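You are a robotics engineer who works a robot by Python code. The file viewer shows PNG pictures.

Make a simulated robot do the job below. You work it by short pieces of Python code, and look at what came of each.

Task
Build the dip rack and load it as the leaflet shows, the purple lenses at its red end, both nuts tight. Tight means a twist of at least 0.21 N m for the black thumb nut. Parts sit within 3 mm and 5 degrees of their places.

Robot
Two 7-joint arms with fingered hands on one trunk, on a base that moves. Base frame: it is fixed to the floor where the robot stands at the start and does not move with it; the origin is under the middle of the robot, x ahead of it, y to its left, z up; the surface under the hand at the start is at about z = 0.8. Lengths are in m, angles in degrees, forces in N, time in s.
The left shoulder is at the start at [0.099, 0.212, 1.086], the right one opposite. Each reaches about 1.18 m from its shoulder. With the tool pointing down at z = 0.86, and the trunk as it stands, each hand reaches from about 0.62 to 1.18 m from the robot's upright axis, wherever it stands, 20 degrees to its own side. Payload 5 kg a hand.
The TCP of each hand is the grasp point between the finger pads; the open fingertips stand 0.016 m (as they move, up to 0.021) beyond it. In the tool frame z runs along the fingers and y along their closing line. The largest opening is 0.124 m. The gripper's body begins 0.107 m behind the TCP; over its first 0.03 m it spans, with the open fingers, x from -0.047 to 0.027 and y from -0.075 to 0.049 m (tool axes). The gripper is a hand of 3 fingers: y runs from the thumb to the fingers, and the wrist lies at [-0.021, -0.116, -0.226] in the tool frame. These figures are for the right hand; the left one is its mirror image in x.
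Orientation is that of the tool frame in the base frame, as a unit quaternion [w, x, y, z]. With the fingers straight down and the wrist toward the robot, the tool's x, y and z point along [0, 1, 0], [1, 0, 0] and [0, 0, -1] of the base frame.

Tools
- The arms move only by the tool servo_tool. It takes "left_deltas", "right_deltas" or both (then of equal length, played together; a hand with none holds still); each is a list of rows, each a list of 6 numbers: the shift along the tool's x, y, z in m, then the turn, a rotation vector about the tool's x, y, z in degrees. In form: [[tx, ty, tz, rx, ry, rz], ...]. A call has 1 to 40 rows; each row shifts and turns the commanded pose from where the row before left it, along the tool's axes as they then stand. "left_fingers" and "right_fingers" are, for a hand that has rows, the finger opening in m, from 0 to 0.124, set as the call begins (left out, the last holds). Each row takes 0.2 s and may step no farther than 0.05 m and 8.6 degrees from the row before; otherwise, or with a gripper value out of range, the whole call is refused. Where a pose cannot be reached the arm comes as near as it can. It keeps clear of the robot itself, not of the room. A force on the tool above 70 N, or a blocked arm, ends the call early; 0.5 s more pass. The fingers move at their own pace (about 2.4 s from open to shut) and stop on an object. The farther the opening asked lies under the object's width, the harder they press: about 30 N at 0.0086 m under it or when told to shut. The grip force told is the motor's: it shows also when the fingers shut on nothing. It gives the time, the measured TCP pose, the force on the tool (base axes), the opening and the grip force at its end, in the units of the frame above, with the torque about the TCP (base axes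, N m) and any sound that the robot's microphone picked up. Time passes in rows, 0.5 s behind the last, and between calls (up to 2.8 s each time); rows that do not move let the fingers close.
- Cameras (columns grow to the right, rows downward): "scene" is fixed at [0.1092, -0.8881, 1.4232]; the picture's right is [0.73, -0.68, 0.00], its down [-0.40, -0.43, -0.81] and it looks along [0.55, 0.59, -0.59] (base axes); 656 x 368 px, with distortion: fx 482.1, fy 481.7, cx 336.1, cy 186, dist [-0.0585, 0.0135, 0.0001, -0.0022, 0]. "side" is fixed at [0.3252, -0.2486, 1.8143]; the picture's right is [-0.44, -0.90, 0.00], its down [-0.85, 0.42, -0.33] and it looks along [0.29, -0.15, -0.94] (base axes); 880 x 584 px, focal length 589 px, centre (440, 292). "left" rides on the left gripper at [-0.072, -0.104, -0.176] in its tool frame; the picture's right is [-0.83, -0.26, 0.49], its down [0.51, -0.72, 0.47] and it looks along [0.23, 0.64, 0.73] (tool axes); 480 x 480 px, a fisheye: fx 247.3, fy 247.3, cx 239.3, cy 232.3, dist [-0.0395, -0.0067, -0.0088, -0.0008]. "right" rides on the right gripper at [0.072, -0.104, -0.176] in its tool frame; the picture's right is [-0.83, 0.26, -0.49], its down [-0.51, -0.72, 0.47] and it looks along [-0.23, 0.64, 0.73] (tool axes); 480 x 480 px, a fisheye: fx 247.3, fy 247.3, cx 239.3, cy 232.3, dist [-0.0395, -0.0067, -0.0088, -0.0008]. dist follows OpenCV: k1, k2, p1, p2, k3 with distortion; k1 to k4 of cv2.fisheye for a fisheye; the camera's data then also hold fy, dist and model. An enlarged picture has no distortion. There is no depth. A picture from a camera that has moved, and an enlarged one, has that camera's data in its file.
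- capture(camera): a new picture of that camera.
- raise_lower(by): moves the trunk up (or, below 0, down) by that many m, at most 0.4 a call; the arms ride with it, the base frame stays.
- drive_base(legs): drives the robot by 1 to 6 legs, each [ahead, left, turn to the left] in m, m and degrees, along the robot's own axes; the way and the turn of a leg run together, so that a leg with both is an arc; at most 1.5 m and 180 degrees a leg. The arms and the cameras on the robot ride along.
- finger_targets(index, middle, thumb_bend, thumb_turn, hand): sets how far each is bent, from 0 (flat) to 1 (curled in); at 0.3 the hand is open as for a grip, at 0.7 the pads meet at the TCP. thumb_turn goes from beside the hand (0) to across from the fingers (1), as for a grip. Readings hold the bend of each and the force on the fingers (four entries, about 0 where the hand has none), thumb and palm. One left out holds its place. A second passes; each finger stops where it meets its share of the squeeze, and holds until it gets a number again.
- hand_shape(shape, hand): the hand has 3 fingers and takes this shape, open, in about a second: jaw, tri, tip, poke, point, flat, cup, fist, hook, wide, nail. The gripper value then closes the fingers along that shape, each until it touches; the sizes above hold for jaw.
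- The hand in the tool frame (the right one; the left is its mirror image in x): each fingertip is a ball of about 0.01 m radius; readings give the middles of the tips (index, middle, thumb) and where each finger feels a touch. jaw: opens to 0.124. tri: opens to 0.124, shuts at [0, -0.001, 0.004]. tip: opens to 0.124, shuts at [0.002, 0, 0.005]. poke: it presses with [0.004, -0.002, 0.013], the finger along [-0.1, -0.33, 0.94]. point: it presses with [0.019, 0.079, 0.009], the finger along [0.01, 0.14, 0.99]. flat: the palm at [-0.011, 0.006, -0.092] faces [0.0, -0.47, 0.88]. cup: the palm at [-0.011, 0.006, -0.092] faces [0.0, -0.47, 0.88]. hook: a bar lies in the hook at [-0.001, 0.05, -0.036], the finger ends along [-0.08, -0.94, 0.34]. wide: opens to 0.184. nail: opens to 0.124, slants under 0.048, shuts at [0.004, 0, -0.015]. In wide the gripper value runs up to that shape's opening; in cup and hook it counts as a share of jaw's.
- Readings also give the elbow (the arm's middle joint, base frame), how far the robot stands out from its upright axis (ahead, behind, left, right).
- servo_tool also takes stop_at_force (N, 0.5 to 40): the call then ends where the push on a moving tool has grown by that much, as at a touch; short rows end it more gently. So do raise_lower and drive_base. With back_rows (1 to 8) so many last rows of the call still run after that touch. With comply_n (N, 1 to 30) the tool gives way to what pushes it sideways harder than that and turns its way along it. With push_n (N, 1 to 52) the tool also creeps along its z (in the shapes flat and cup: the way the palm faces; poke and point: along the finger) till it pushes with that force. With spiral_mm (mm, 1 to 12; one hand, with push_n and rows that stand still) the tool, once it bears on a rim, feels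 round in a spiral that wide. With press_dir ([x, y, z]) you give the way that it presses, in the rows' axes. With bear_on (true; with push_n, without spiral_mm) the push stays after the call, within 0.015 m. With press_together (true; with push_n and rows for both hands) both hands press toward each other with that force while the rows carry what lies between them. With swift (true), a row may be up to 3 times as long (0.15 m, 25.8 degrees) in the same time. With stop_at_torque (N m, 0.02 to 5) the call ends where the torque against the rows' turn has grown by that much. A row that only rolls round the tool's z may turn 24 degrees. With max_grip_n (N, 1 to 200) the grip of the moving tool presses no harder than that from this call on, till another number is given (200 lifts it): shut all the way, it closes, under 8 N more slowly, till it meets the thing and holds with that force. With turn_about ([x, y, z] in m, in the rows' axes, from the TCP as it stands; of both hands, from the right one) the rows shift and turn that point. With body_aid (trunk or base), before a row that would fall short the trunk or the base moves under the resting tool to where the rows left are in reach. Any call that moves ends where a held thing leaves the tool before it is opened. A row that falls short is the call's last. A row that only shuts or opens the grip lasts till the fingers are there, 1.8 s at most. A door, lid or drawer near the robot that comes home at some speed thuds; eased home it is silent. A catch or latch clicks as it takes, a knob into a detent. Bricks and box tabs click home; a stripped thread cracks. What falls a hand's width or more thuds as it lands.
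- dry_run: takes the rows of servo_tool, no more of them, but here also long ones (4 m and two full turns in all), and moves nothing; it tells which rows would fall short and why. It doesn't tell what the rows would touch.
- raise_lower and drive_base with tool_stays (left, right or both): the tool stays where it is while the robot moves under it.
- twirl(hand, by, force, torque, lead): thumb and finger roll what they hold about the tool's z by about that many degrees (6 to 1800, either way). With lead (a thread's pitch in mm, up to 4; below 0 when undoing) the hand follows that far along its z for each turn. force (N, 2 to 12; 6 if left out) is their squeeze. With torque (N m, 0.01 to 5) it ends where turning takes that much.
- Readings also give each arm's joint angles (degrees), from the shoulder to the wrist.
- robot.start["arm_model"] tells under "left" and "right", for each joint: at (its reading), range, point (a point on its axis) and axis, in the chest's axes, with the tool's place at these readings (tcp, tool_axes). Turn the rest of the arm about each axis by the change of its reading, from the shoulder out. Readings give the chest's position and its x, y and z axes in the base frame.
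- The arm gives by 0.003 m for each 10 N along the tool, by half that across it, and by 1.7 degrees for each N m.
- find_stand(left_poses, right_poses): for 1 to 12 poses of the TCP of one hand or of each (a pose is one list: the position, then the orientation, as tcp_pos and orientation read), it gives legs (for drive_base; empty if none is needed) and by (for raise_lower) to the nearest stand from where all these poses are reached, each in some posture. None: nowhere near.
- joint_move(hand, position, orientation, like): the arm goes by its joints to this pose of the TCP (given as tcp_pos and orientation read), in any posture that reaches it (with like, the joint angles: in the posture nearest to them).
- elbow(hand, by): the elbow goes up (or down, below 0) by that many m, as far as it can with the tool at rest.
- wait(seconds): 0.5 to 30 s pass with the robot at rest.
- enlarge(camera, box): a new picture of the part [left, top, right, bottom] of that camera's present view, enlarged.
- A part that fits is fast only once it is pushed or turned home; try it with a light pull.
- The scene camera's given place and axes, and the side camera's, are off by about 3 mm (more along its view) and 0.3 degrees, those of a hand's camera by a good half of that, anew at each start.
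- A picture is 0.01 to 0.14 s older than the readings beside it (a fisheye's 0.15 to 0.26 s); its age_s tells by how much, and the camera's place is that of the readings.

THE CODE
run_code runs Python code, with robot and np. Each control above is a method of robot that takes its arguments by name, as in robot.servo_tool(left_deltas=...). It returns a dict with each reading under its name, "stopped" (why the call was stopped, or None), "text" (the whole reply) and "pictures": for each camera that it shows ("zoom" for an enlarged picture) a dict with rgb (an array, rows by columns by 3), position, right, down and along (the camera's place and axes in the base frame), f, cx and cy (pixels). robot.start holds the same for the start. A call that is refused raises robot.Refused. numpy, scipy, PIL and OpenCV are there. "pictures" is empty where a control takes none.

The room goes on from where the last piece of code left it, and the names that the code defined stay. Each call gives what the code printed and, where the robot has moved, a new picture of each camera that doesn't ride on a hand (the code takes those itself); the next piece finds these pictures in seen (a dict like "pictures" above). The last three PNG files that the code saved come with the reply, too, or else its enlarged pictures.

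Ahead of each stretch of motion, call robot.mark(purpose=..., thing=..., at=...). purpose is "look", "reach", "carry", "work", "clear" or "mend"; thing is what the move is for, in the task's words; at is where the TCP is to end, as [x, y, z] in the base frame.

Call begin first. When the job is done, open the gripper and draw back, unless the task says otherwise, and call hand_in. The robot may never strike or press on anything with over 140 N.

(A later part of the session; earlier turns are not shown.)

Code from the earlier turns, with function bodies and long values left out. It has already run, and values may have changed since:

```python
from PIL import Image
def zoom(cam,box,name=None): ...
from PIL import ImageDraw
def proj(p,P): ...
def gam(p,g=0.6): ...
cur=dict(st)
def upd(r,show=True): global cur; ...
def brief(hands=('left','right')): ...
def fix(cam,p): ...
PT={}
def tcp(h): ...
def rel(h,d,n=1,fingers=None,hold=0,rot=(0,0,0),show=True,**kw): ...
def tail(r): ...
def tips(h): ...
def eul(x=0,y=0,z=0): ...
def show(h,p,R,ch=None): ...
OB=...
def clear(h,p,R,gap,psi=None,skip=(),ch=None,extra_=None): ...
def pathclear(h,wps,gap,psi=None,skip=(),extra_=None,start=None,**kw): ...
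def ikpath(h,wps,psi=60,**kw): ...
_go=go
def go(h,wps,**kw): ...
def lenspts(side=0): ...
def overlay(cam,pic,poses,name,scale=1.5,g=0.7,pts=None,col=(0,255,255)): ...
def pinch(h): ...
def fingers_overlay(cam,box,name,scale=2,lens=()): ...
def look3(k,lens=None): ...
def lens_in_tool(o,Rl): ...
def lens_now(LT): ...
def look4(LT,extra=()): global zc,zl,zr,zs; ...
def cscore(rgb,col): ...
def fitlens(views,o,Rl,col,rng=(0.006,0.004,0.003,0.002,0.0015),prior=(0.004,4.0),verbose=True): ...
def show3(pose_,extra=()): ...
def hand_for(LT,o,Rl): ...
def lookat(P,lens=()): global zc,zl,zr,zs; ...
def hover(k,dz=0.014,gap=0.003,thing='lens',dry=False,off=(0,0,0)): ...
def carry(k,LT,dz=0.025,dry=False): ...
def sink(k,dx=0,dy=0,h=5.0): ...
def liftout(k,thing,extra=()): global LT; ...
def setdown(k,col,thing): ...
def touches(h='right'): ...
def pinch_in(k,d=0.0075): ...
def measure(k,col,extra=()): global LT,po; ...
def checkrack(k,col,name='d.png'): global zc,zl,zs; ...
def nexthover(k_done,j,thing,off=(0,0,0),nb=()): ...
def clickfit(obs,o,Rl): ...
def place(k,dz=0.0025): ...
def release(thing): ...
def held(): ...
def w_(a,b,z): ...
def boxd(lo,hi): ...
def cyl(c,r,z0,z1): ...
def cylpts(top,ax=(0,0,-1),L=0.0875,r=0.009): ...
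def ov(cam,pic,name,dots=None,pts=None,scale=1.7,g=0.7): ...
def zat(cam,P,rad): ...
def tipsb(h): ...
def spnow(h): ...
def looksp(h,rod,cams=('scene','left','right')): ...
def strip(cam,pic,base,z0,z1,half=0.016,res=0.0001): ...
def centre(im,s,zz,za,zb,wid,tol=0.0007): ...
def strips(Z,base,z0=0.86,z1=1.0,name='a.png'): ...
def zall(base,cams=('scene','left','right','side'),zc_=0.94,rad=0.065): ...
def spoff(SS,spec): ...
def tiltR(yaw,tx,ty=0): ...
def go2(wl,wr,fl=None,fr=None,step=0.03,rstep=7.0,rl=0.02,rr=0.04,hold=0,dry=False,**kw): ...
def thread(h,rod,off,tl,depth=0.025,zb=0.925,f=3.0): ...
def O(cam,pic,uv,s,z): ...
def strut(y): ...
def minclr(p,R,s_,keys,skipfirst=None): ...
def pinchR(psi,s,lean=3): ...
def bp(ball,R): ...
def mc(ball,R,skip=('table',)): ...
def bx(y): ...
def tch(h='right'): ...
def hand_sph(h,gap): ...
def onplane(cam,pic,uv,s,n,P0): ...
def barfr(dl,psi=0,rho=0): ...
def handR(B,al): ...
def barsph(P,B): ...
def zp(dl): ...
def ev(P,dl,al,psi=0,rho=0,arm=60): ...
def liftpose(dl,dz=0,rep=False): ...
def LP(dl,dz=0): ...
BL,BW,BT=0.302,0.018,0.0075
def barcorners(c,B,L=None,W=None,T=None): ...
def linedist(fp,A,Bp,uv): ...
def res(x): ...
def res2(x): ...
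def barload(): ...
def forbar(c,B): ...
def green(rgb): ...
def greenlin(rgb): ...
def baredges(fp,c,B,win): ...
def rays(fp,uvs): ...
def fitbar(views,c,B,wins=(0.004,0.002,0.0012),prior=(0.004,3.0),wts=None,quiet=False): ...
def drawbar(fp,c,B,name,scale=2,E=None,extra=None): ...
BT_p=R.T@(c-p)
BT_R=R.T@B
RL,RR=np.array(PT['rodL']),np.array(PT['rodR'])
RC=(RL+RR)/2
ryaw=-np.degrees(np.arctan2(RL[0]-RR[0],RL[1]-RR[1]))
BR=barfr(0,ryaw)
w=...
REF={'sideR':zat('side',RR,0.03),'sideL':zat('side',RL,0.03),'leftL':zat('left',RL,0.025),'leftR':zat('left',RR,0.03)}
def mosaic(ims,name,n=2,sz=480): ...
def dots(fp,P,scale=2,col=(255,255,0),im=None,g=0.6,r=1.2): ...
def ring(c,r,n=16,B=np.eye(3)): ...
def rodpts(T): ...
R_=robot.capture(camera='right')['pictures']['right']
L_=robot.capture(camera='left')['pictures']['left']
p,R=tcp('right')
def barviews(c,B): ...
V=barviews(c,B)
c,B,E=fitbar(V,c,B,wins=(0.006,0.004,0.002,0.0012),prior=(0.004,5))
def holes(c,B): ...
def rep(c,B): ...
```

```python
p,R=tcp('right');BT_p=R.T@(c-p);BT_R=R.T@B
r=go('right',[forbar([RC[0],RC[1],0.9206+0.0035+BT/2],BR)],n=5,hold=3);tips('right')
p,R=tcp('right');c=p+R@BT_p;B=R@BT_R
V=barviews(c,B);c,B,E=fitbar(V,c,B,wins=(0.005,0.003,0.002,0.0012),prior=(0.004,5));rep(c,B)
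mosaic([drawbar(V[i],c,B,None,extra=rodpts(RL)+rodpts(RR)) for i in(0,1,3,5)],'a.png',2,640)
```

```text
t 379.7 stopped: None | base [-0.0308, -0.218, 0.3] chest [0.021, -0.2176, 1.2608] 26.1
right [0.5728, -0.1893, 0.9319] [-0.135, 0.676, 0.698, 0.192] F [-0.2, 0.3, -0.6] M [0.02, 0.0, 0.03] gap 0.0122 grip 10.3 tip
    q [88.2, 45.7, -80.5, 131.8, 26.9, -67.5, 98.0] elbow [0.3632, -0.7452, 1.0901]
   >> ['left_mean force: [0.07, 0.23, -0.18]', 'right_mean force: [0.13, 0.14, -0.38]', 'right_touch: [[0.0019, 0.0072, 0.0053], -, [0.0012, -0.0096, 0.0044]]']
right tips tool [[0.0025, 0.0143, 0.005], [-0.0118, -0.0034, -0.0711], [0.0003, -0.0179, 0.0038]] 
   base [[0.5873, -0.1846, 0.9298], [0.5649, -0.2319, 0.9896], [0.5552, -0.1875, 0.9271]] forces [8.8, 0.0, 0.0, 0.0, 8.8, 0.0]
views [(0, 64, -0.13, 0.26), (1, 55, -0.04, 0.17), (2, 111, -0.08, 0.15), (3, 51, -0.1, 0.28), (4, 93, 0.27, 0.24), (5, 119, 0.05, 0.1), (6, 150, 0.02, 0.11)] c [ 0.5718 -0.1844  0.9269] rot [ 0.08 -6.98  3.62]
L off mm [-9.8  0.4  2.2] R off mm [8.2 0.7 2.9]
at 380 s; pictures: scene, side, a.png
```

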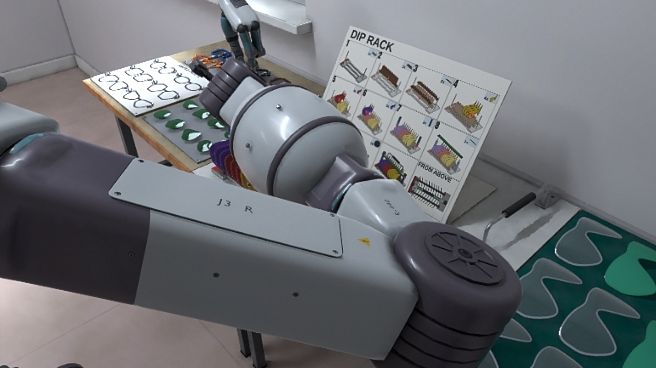

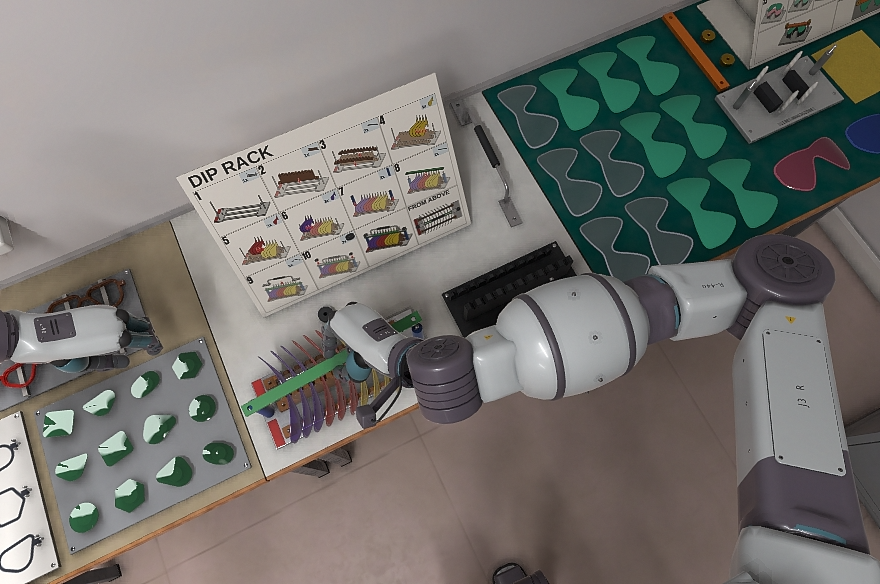

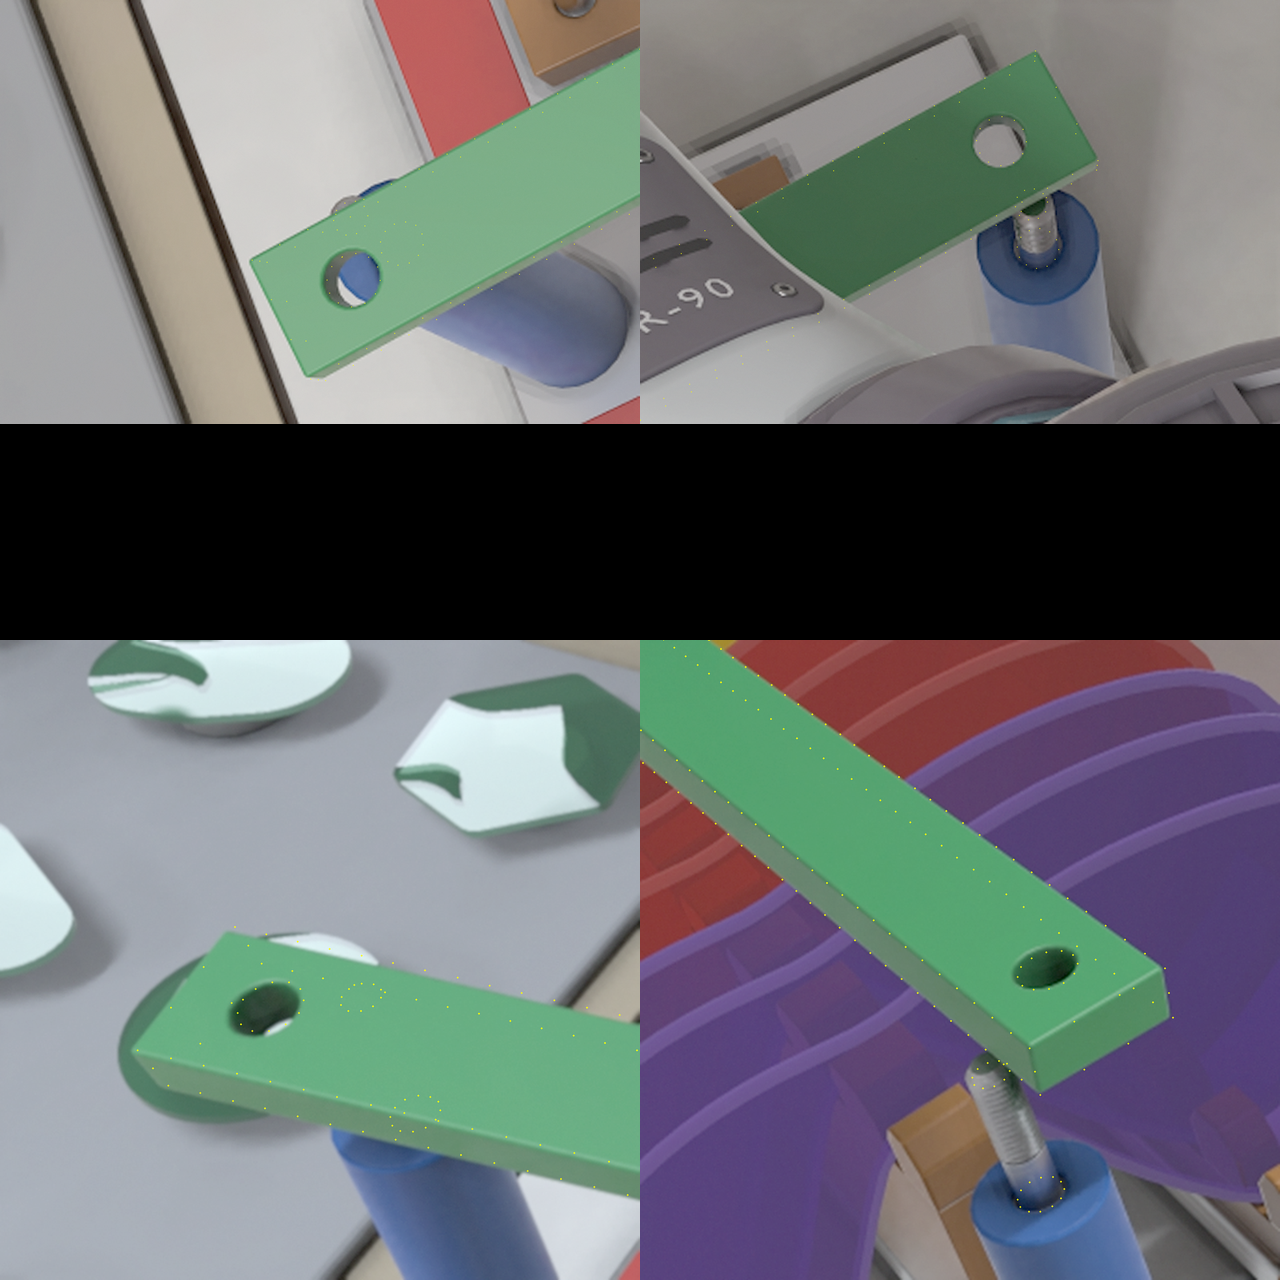

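```python
def refit(c,B,q=False):
    V=barviews(c,B);c,B,E=fitbar(V,c,B,wins=(0.005,0.003,0.002,0.0012),prior=(0.004,5),quiet=q);rep(c,B);return c,B,V
c,B,V=refit(c,B)
for i in range(2):
    r=robot.wait(seconds=1.0);upd(r,False);print(cur['t'],cur['right_fingertips'],cur['right_finger forces'],cur['right_bend'])
    c,B,V=refit(c,B)
```

```text
views [(0, 62, -0.15, 0.26), (1, 56, -0.04, 0.17), (2, 112, -0.09, 0.15), (3, 47, -0.11, 0.3), (4, 95, 0.26, 0.25), (5, 108, 0.04, 0.1), (6, 152, 0.01, 0.11)] c [ 0.5718 -0.1843  0.9269] rot [ 0.08 -7.74  3.63]
L off mm [-9.7  0.4  2.2] R off mm [8.3 0.8 3. ]
380.7 [[0.0025, 0.0143, 0.005], [-0.0118, -0.0034, -0.0711], [0.0003, -0.0179, 0.0038]] [8.8, 0.0, 0.0, 0.0, 8.8, 0.0] [0.66, 1.0, 0.66, 1.0]
views [(0, 60, -0.16, 0.27), (1, 56, -0.04, 0.17), (2, 112, -0.1, 0.17), (3, 47, -0.14, 0.33), (4, 95, 0.3, 0.26), (5, 108, 0.03, 0.1), (6, 151, 0.01, 0.11)] c [ 0.5718 -0.1845  0.9268] rot [ 0.1  -7.62  3.64]
L off mm [-9.8  0.2  2.2] R off mm [8.3 0.6 2.8]
381.7 [[0.0025, 0.0143, 0.005], [-0.0118, -0.0034, -0.0711], [0.0003, -0.0179, 0.0038]] [8.9, 0.0, 0.0, 0.0, 8.9, 0.1] [0.66, 1.0, 0.66, 1.0]
views [(0, 61, -0.16, 0.26), (1, 56, -0.04, 0.12), (2, 114, -0.1, 0.16), (3, 47, -0.14, 0.33), (4, 95, 0.29, 0.27), (5, 109, 0.04, 0.11), (6, 153, 0.01, 0.11)] c [ 0.5718 -0.1843  0.9268] rot [ 0.15 -7.67  3.26]
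L off mm [-8.8  0.5  2.4] R off mm [7.4 0.7 2.7]
at 382 s; pictures: scene, side, 893_zoom.png, 895_zoom.png, 897_zoom.png
```

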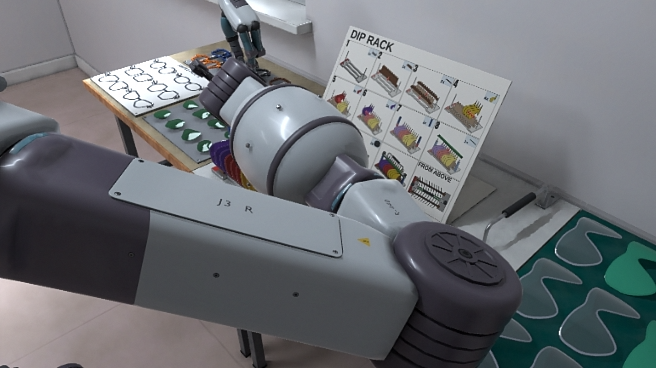

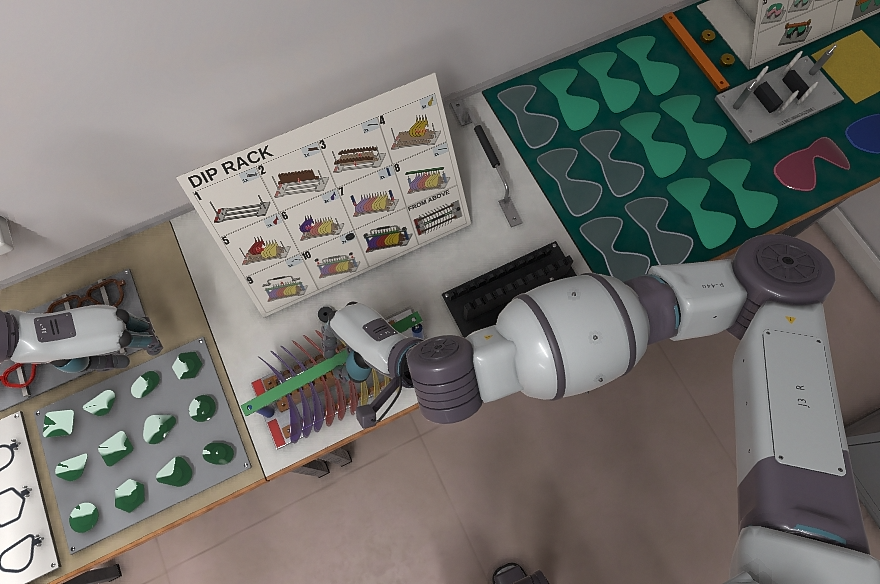

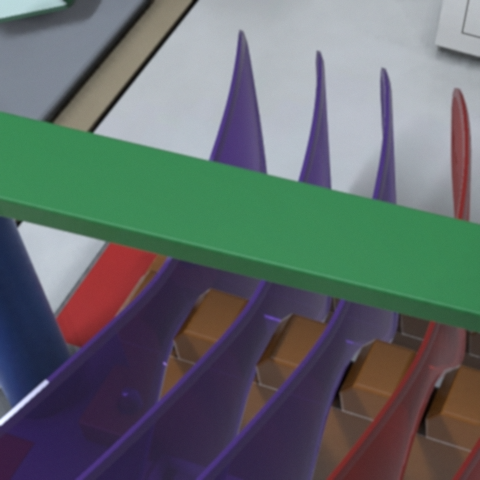

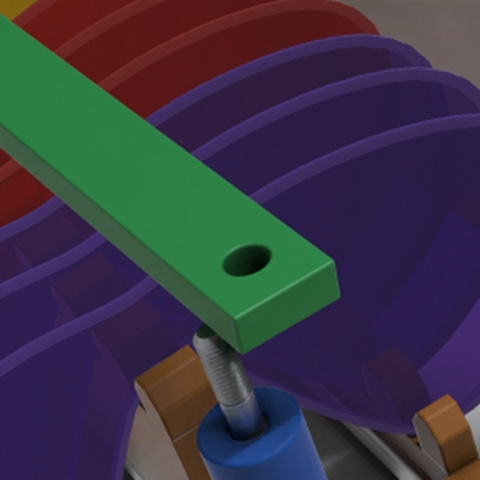

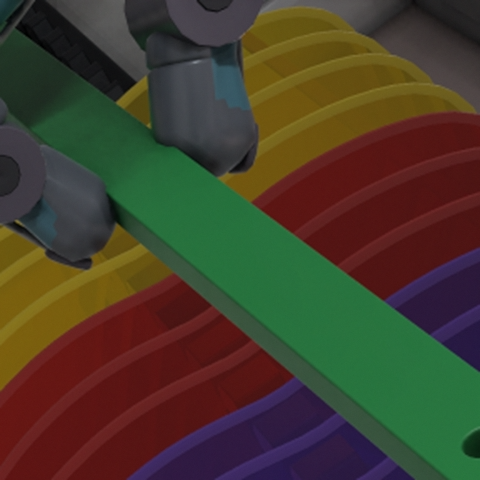

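```python
def setbar(c,B,c2,B2,n=5,hold=2,**kw):
    """move the hand rigidly so that the bar goes from (c,B) to (c2,B2)"""
    p,R=tcp('right');Q=B2@B.T
    return _go('right',[(np.array(c2)+Q@(p-c),Q@R)],n=n,hold=hold,show=False,**kw)
B2=barfr(1.1,ryaw);c2=RL+[0,0,0.0018]-B2@[0,0.14,-BT/2]
r=setbar(c,B,c2,B2,n=7);print(cur['right_fingertips'],cur['right_finger forces'])
c,B,V=refit(c2,B2)
mosaic([drawbar(V[i],c,B,None,extra=rodpts(RL)+rodpts(RR)) for i in(0,1,3,5)],'a.png',2,640)
```

```text
[[0.0025, 0.0143, 0.005], [-0.0118, -0.0034, -0.0711], [0.0003, -0.0179, 0.0038]] [8.9, 0.1, 0.0, 0.1, 8.9, 0.0]
views [(0, 62, -0.03, 0.2), (1, 30, 0.03, 0.12), (2, 118, 0.01, 0.1), (3, 53, 0.01, 0.12), (4, 95, 0.06, 0.07), (5, 113, -0.01, 0.08), (6, 182, 0.01, 0.17)] c [ 0.5737 -0.1852  0.9285] rot [-1.2   3.89 -0.01]
L off mm [ 0.2 -0.3  1.3] R off mm [ 0.7 -0.4  7.1]
at 384 s; pictures: scene, side, a.png
```

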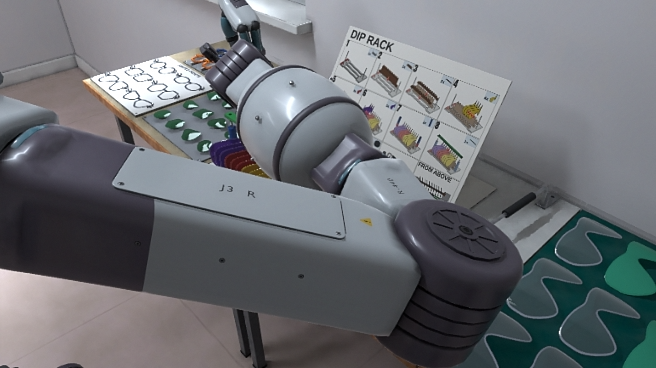

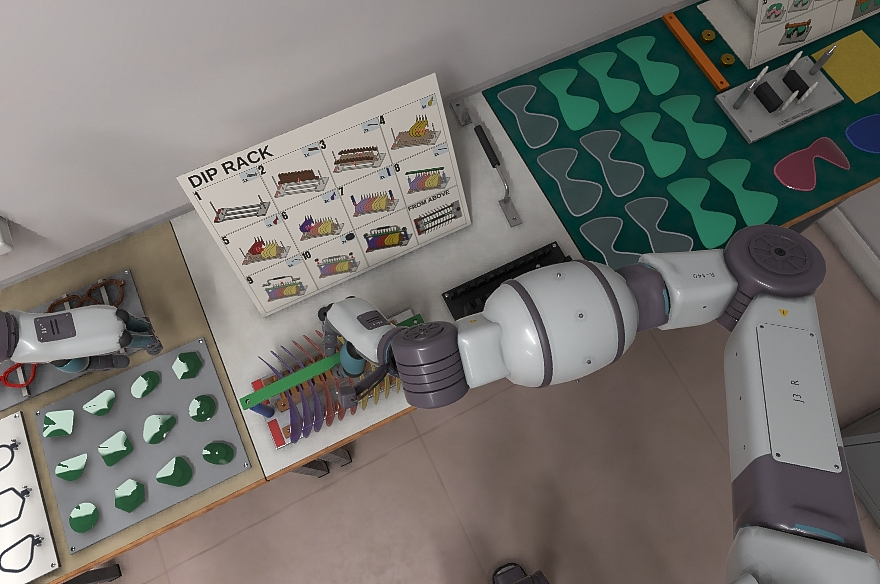

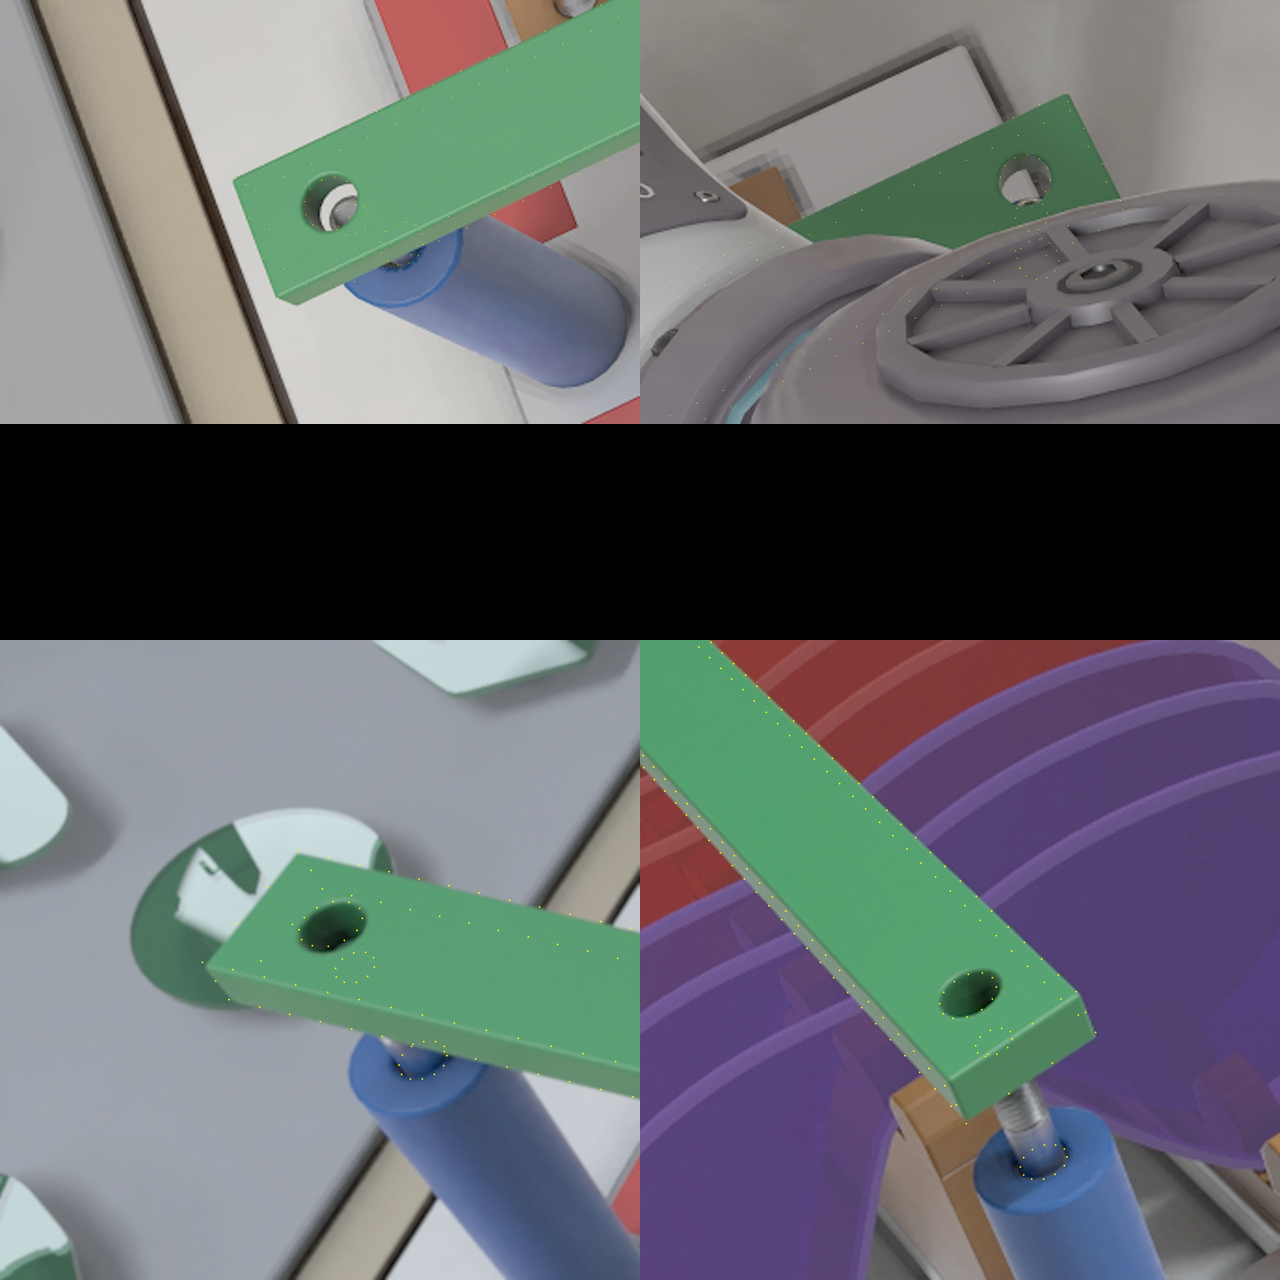

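```python
d=np.array([-0.0004,0.0003,-0.0052])
r=rel('right',d,n=3,hold=2,show=False);print(cur['right_fingertips'],cur['right_finger forces'],cur['right_mean force'])
c,B,V=refit(c+d,B)
mosaic([drawbar(V[i],c,B,None,extra=rodpts(RL)+rodpts(RR)) for i in(0,1,3,5)],'a.png',2,640)
```

```text
[[0.0025, 0.0143, 0.005], [-0.0118, -0.0034, -0.0711], [0.0003, -0.0179, 0.0038]] [9.0, 0.1, 0.1, 0.0, 8.9, 0.0] [0.16, 0.02, -0.72]
views [(0, 65, -0.15, 0.35), (1, 29, -0.24, 0.05), (2, 117, -0.15, 0.25), (3, 44, -0.13, 0.68), (4, 93, 0.74, 0.74), (5, 112, -0.04, 0.35), (6, 177, -0.05, 0.18)] c [ 0.5727 -0.1845  0.9222] rot [-0.92  3.58  0.08]
L off mm [-1.   0.4 -4.3] R off mm [-0.2  0.2  0.1]
at 385 s; pictures: scene, side, a.png
```

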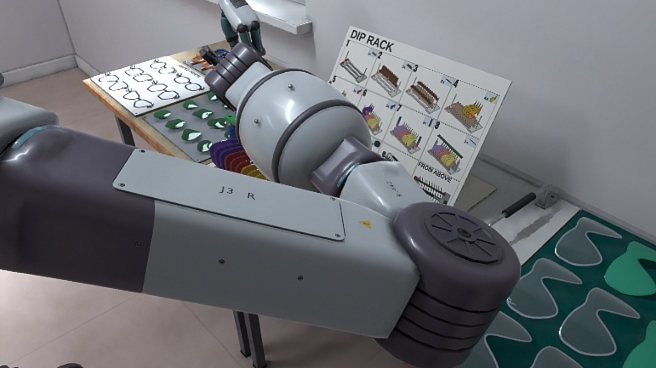

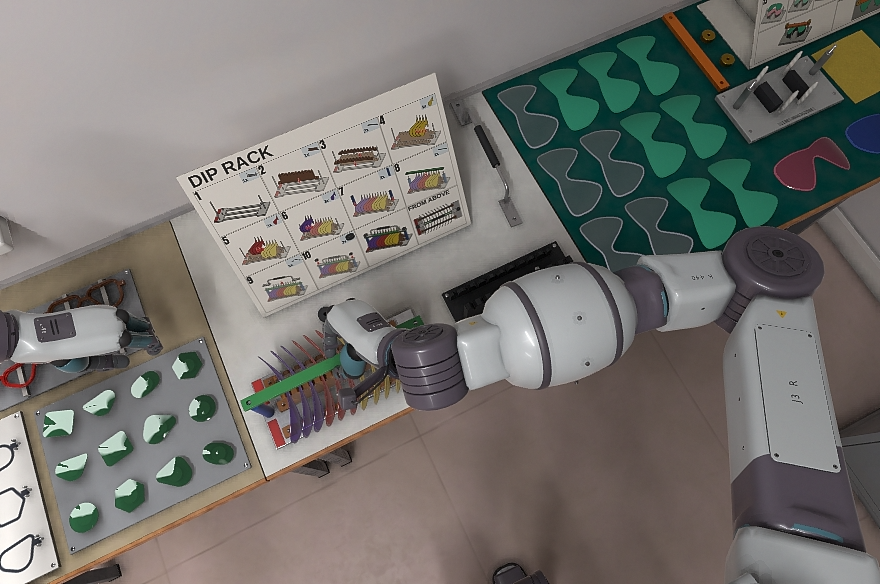

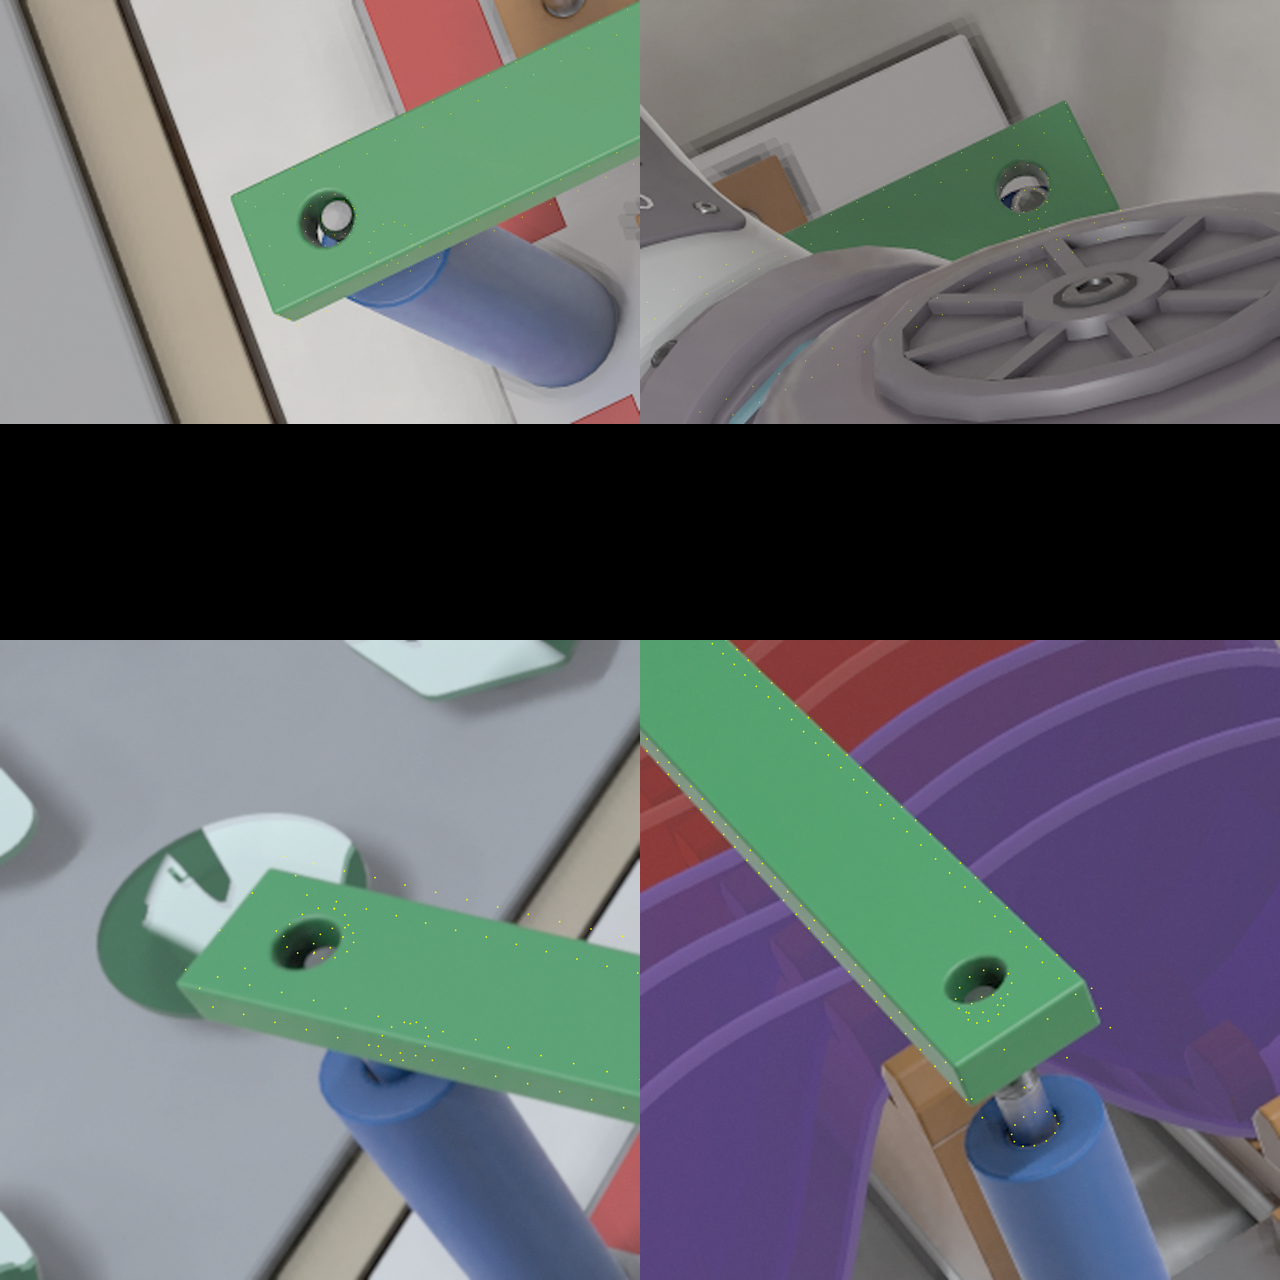

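```python
p,R=tcp('right')
def nails(p,R,gap):
    yt=gap/2+0.0097;return np.array([p+R@[x,s*(yt+0.002),0.0155] for x in(-0.006,0,0.007) for s in(-1,1)])
for dz in (-0.008,-0.011,-0.014,-0.017):
    q=p+[0,0,dz];print(dz,round(c[2]+dz-BT/2-0.8975,4),[round(1000*clear('right',q,R,g)['lenses'][0],1) for g in(0.014,0.028)],[round(1000*OB['lenses'](nails(q,R,g)).min(),1) for g in(0.014,0.021,0.028)])
B2=barfr(0,ryaw)@eul(0,3.6,0)
r=setbar(c,B,c+[0.0002,-0.0002,-0.0055],B2,n=3);print(cur['right_fingertips'],cur['right_finger forces'],cur['right_mean force'])
c,B,V=refit(c+[0,0,-0.0055],B2)
mosaic([drawbar(V[i],c,B,None,extra=rodpts(RL)+rodpts(RR)) for i in(0,1,3,5)],'a.png',2,640)
```

```text
-0.008 0.013 [np.float64(5.8), np.float64(3.7)] [np.float64(4.5), np.float64(3.7), np.float64(2.8)]
-0.011 0.01 [np.float64(3.5), np.float64(1.4)] [np.float64(2.8), np.float64(2.4), np.float64(2.4)]
-0.014 0.007 [np.float64(1.4), np.float64(-0.8)] [np.float64(0.4), np.float64(0.8), np.float64(0.4)]
-0.017 0.004 [np.float64(-0.9), np.float64(-2.4)] [np.float64(-1.5), np.float64(-1.4), np.float64(-0.8)]
[[0.0025, 0.0143, 0.005], [-0.0118, -0.0034, -0.0711], [0.0005, -0.0181, 0.0037]] [8.8, 0.0, 0.0, 0.1, 9.0, 0.0] [-0.03, -0.01, -0.95]
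views [(0, 62, -0.13, 0.29), (1, 29, -0.12, 0.02), (2, 120, -0.11, 0.2), (3, 54, -0.18, 0.24), (4, 94, 0.27, 0.28), (5, 111, -0.01, 0.1), (6, 170, -0.01, 0.17)] c [ 0.573  -0.1854  0.918 ] rot [-0.54  3.9  -0.34]
L off mm [ 0.3 -0.5 -7.6] R off mm [-0.9 -0.7 -5. ]
at 386 s; pictures: scene, side, a.png
```

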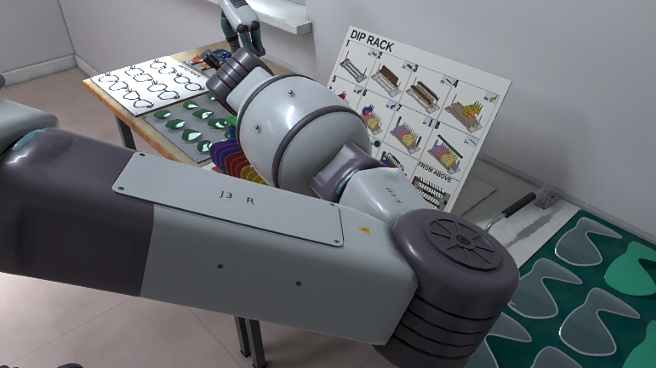

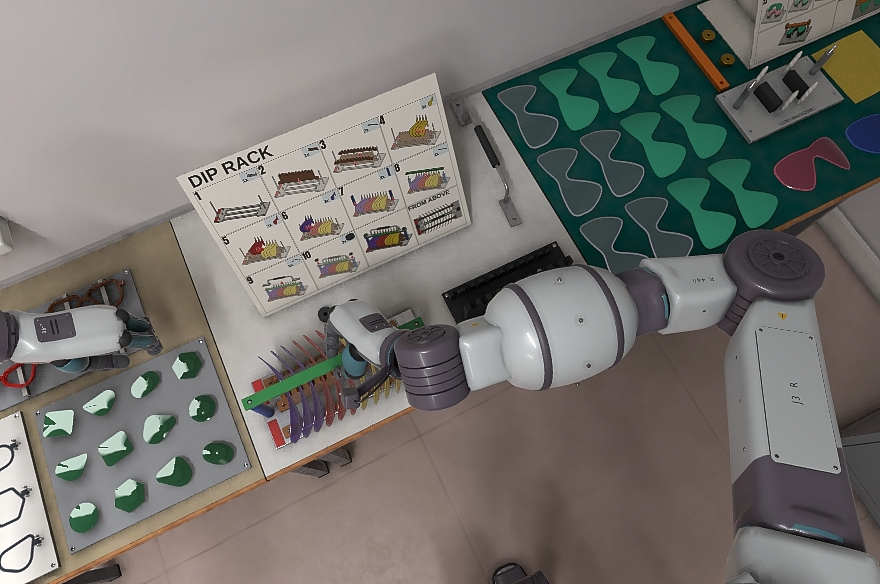

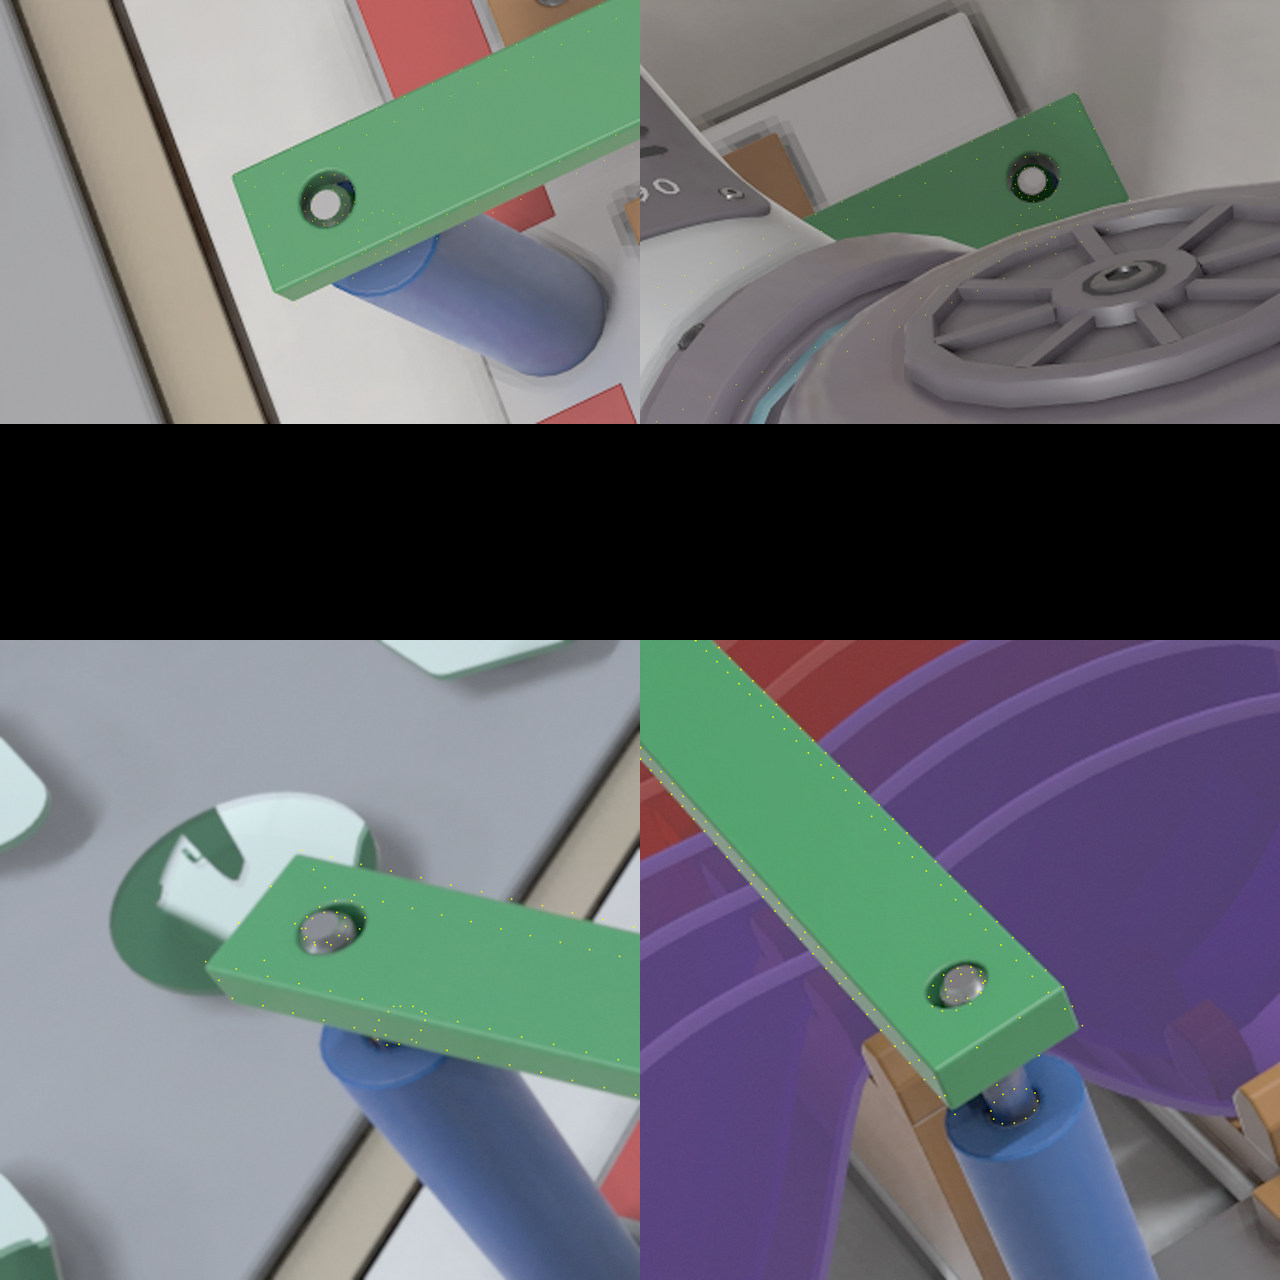

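```python
r=rel('right',[0.0002,0.0003,-0.006],n=3,show=False);print(cur['right_contact_force'],cur['right_finger forces'])
robot.mark(purpose='clear',thing='green bar',at=(tcp('right')[0]+[0,-0.01,0.04]).round(4).tolist())
r=robot.servo_tool(right_deltas=[[0.]*6]*2,right_fingers=0.024);upd(r,False);brief(['right']);tail(r);tips('right');tch()
c,B,V=refit(np.array([RC[0],RC[1],0.8975+BT/2]),BR)
mosaic([drawbar(V[i],c,B,None,extra=rodpts(RL)+rodpts(RR)) for i in(0,1,3,5)],'a.png',2,640)
```

```text
[-0.7, 0.3, 0.1] [9.0, 0.0, 0.0, 0.0, 9.1, 0.0]
t 388.2 stopped: None | base [-0.0308, -0.218, 0.3] chest [0.0208, -0.2176, 1.2612] 26.1
right [0.5745, -0.1903, 0.9147] [-0.171, 0.71, 0.666, 0.15] F [0.0, -0.4, 0.1] M [0.0, -0.01, 0.0] gap 0.022 grip 0.1 tip
    q [88.6, 44.1, -79.9, 129.1, 34.0, -70.6, 99.5] elbow [0.3703, -0.734, 1.0873]
   >> ['left_mean force: [-0.01, 0.2, 0.12]', 'right_mean force: [-0.14, -0.01, -0.39]']
right tips tool [[0.0019, 0.022, 0.0054], [-0.0111, -0.0044, -0.0604], [-0.0005, -0.0236, 0.0035]] 
   base [[0.5965, -0.1874, 0.9098], [0.5703, -0.2267, 0.9641], [0.5509, -0.1879, 0.9124]] forces [0.0, 0.1, 0.1, 0.0, 0.1, 0.0]
views [(0, 62, 0.03, 0.16), (1, 27, -0.04, 0.1), (2, 123, 0.01, 0.08), (3, 56, -0.05, 0.14), (4, 93, 0.1, 0.1), (5, 116, 0.02, 0.06), (6, 148, 0.01, 0.14)] c [ 0.573  -0.1853  0.9015] rot [ 0.25  2.29 -0.13]
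L off mm [  0.   -0.3 -22.2] R off mm [ -0.3  -0.4 -23.5]
at 388 s; pictures: scene, side, a.png
```

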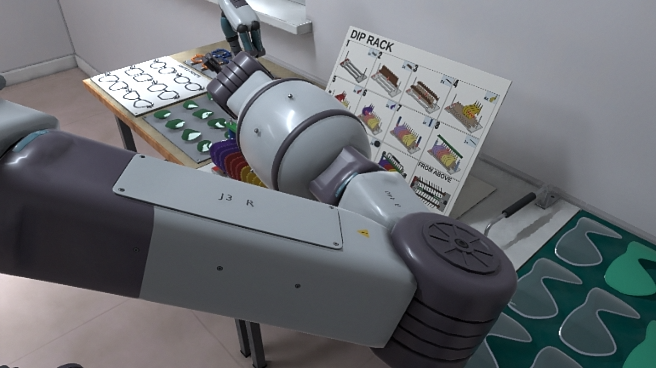

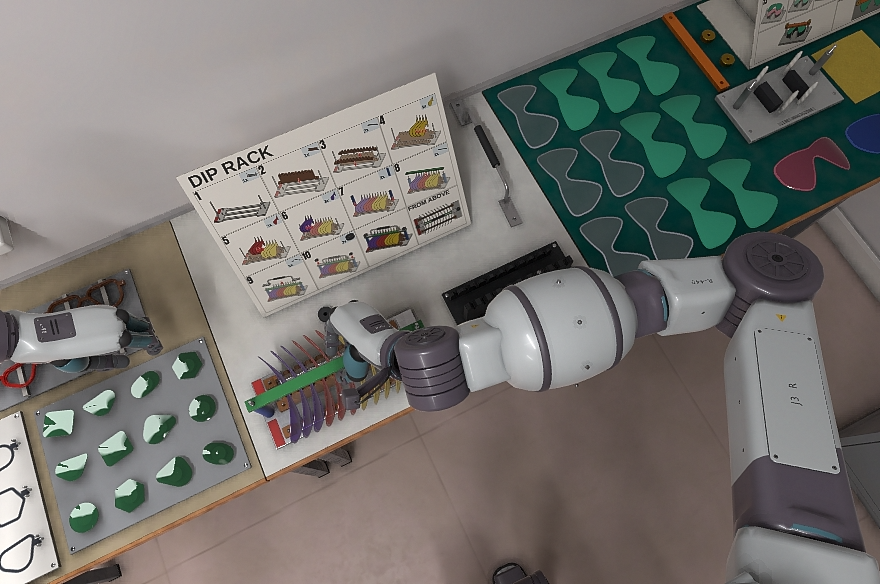

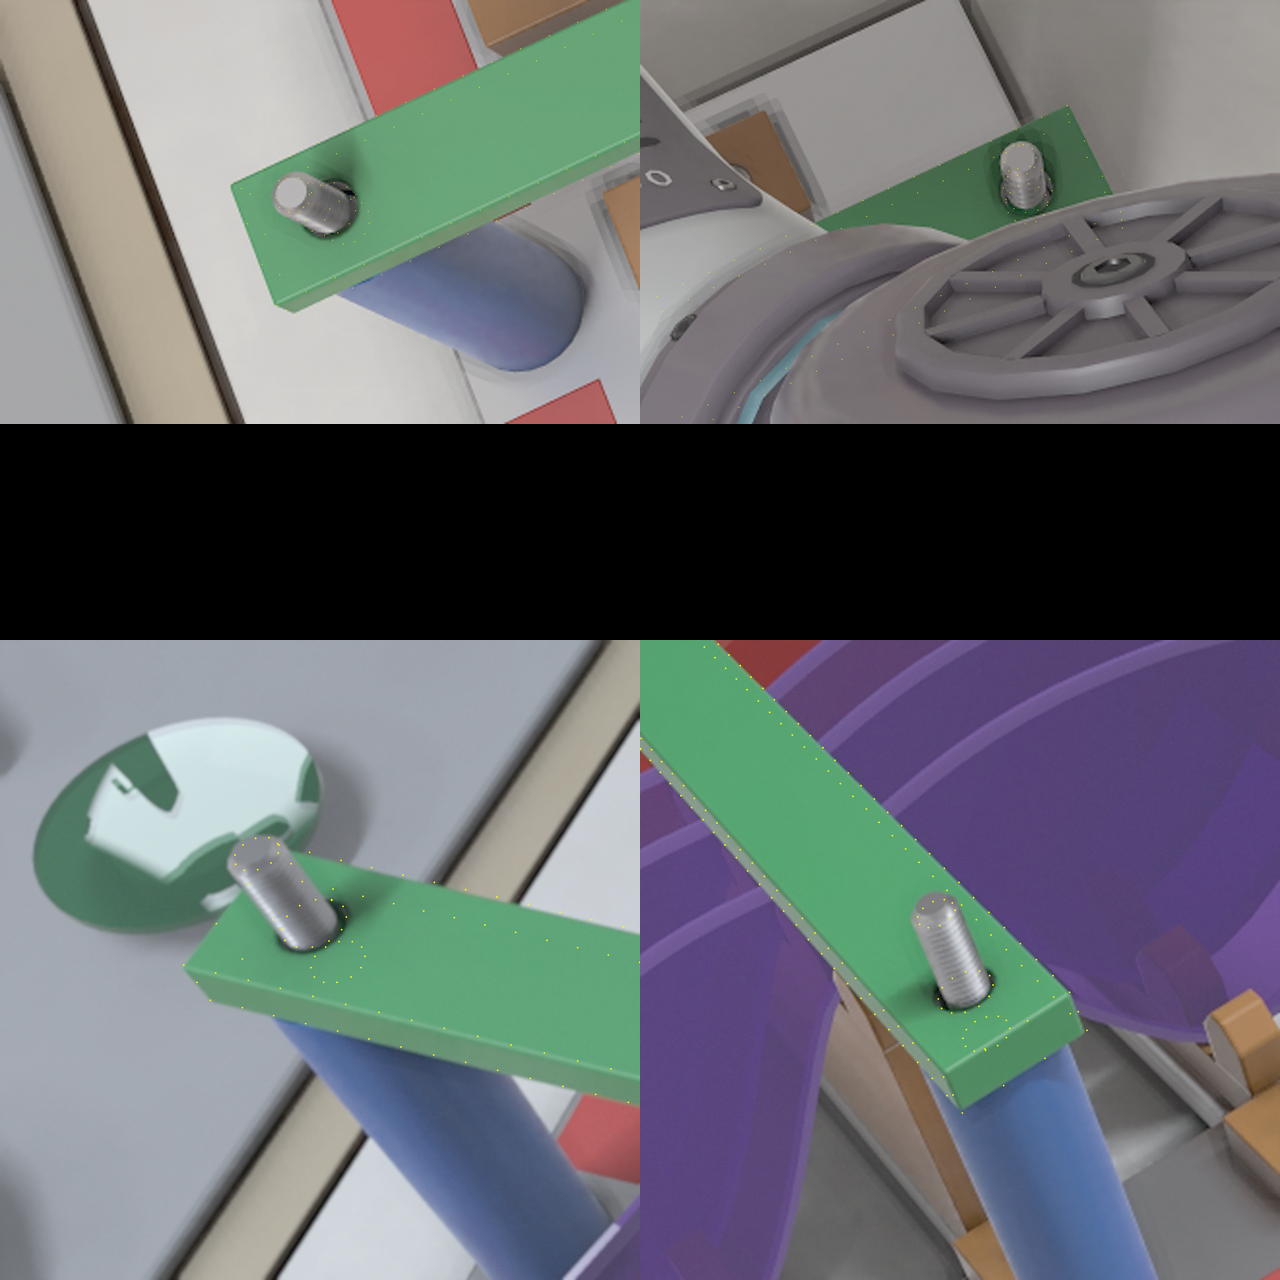

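```python
h1=zoom('side',[485,185,535,235]);h2=zoom('side',[440,85,510,175]);h3=zoom('scene',[485,175,570,230])
hN,hF=np.array(PT['hdN']),np.array(PT['hdF']);hc=(hN+hF)/2;hu=(hF-hN)/np.linalg.norm(hF-hN)
P=ring(hN,0.0035,10)+ring(hF,0.0035,10)+[hc+hu*a+[0,0,0.0485] for a in np.linspace(-0.0455,0.0455,5)]
dots(fix('side',h1),P,1.2,(255,0,0)).save('a.png');dots(fix('side',h2),P,1.5,(255,0,0)).save('b.png');dots(fix('scene',h3),P,2,(255,0,0)).save('c.png')
print(hc,hu)
```

```text
[ 0.8502 -0.6016  0.8044] [ 0.9973 -0.0731  0.    ]
at 388 s; pictures: a.png, b.png, c.png
```

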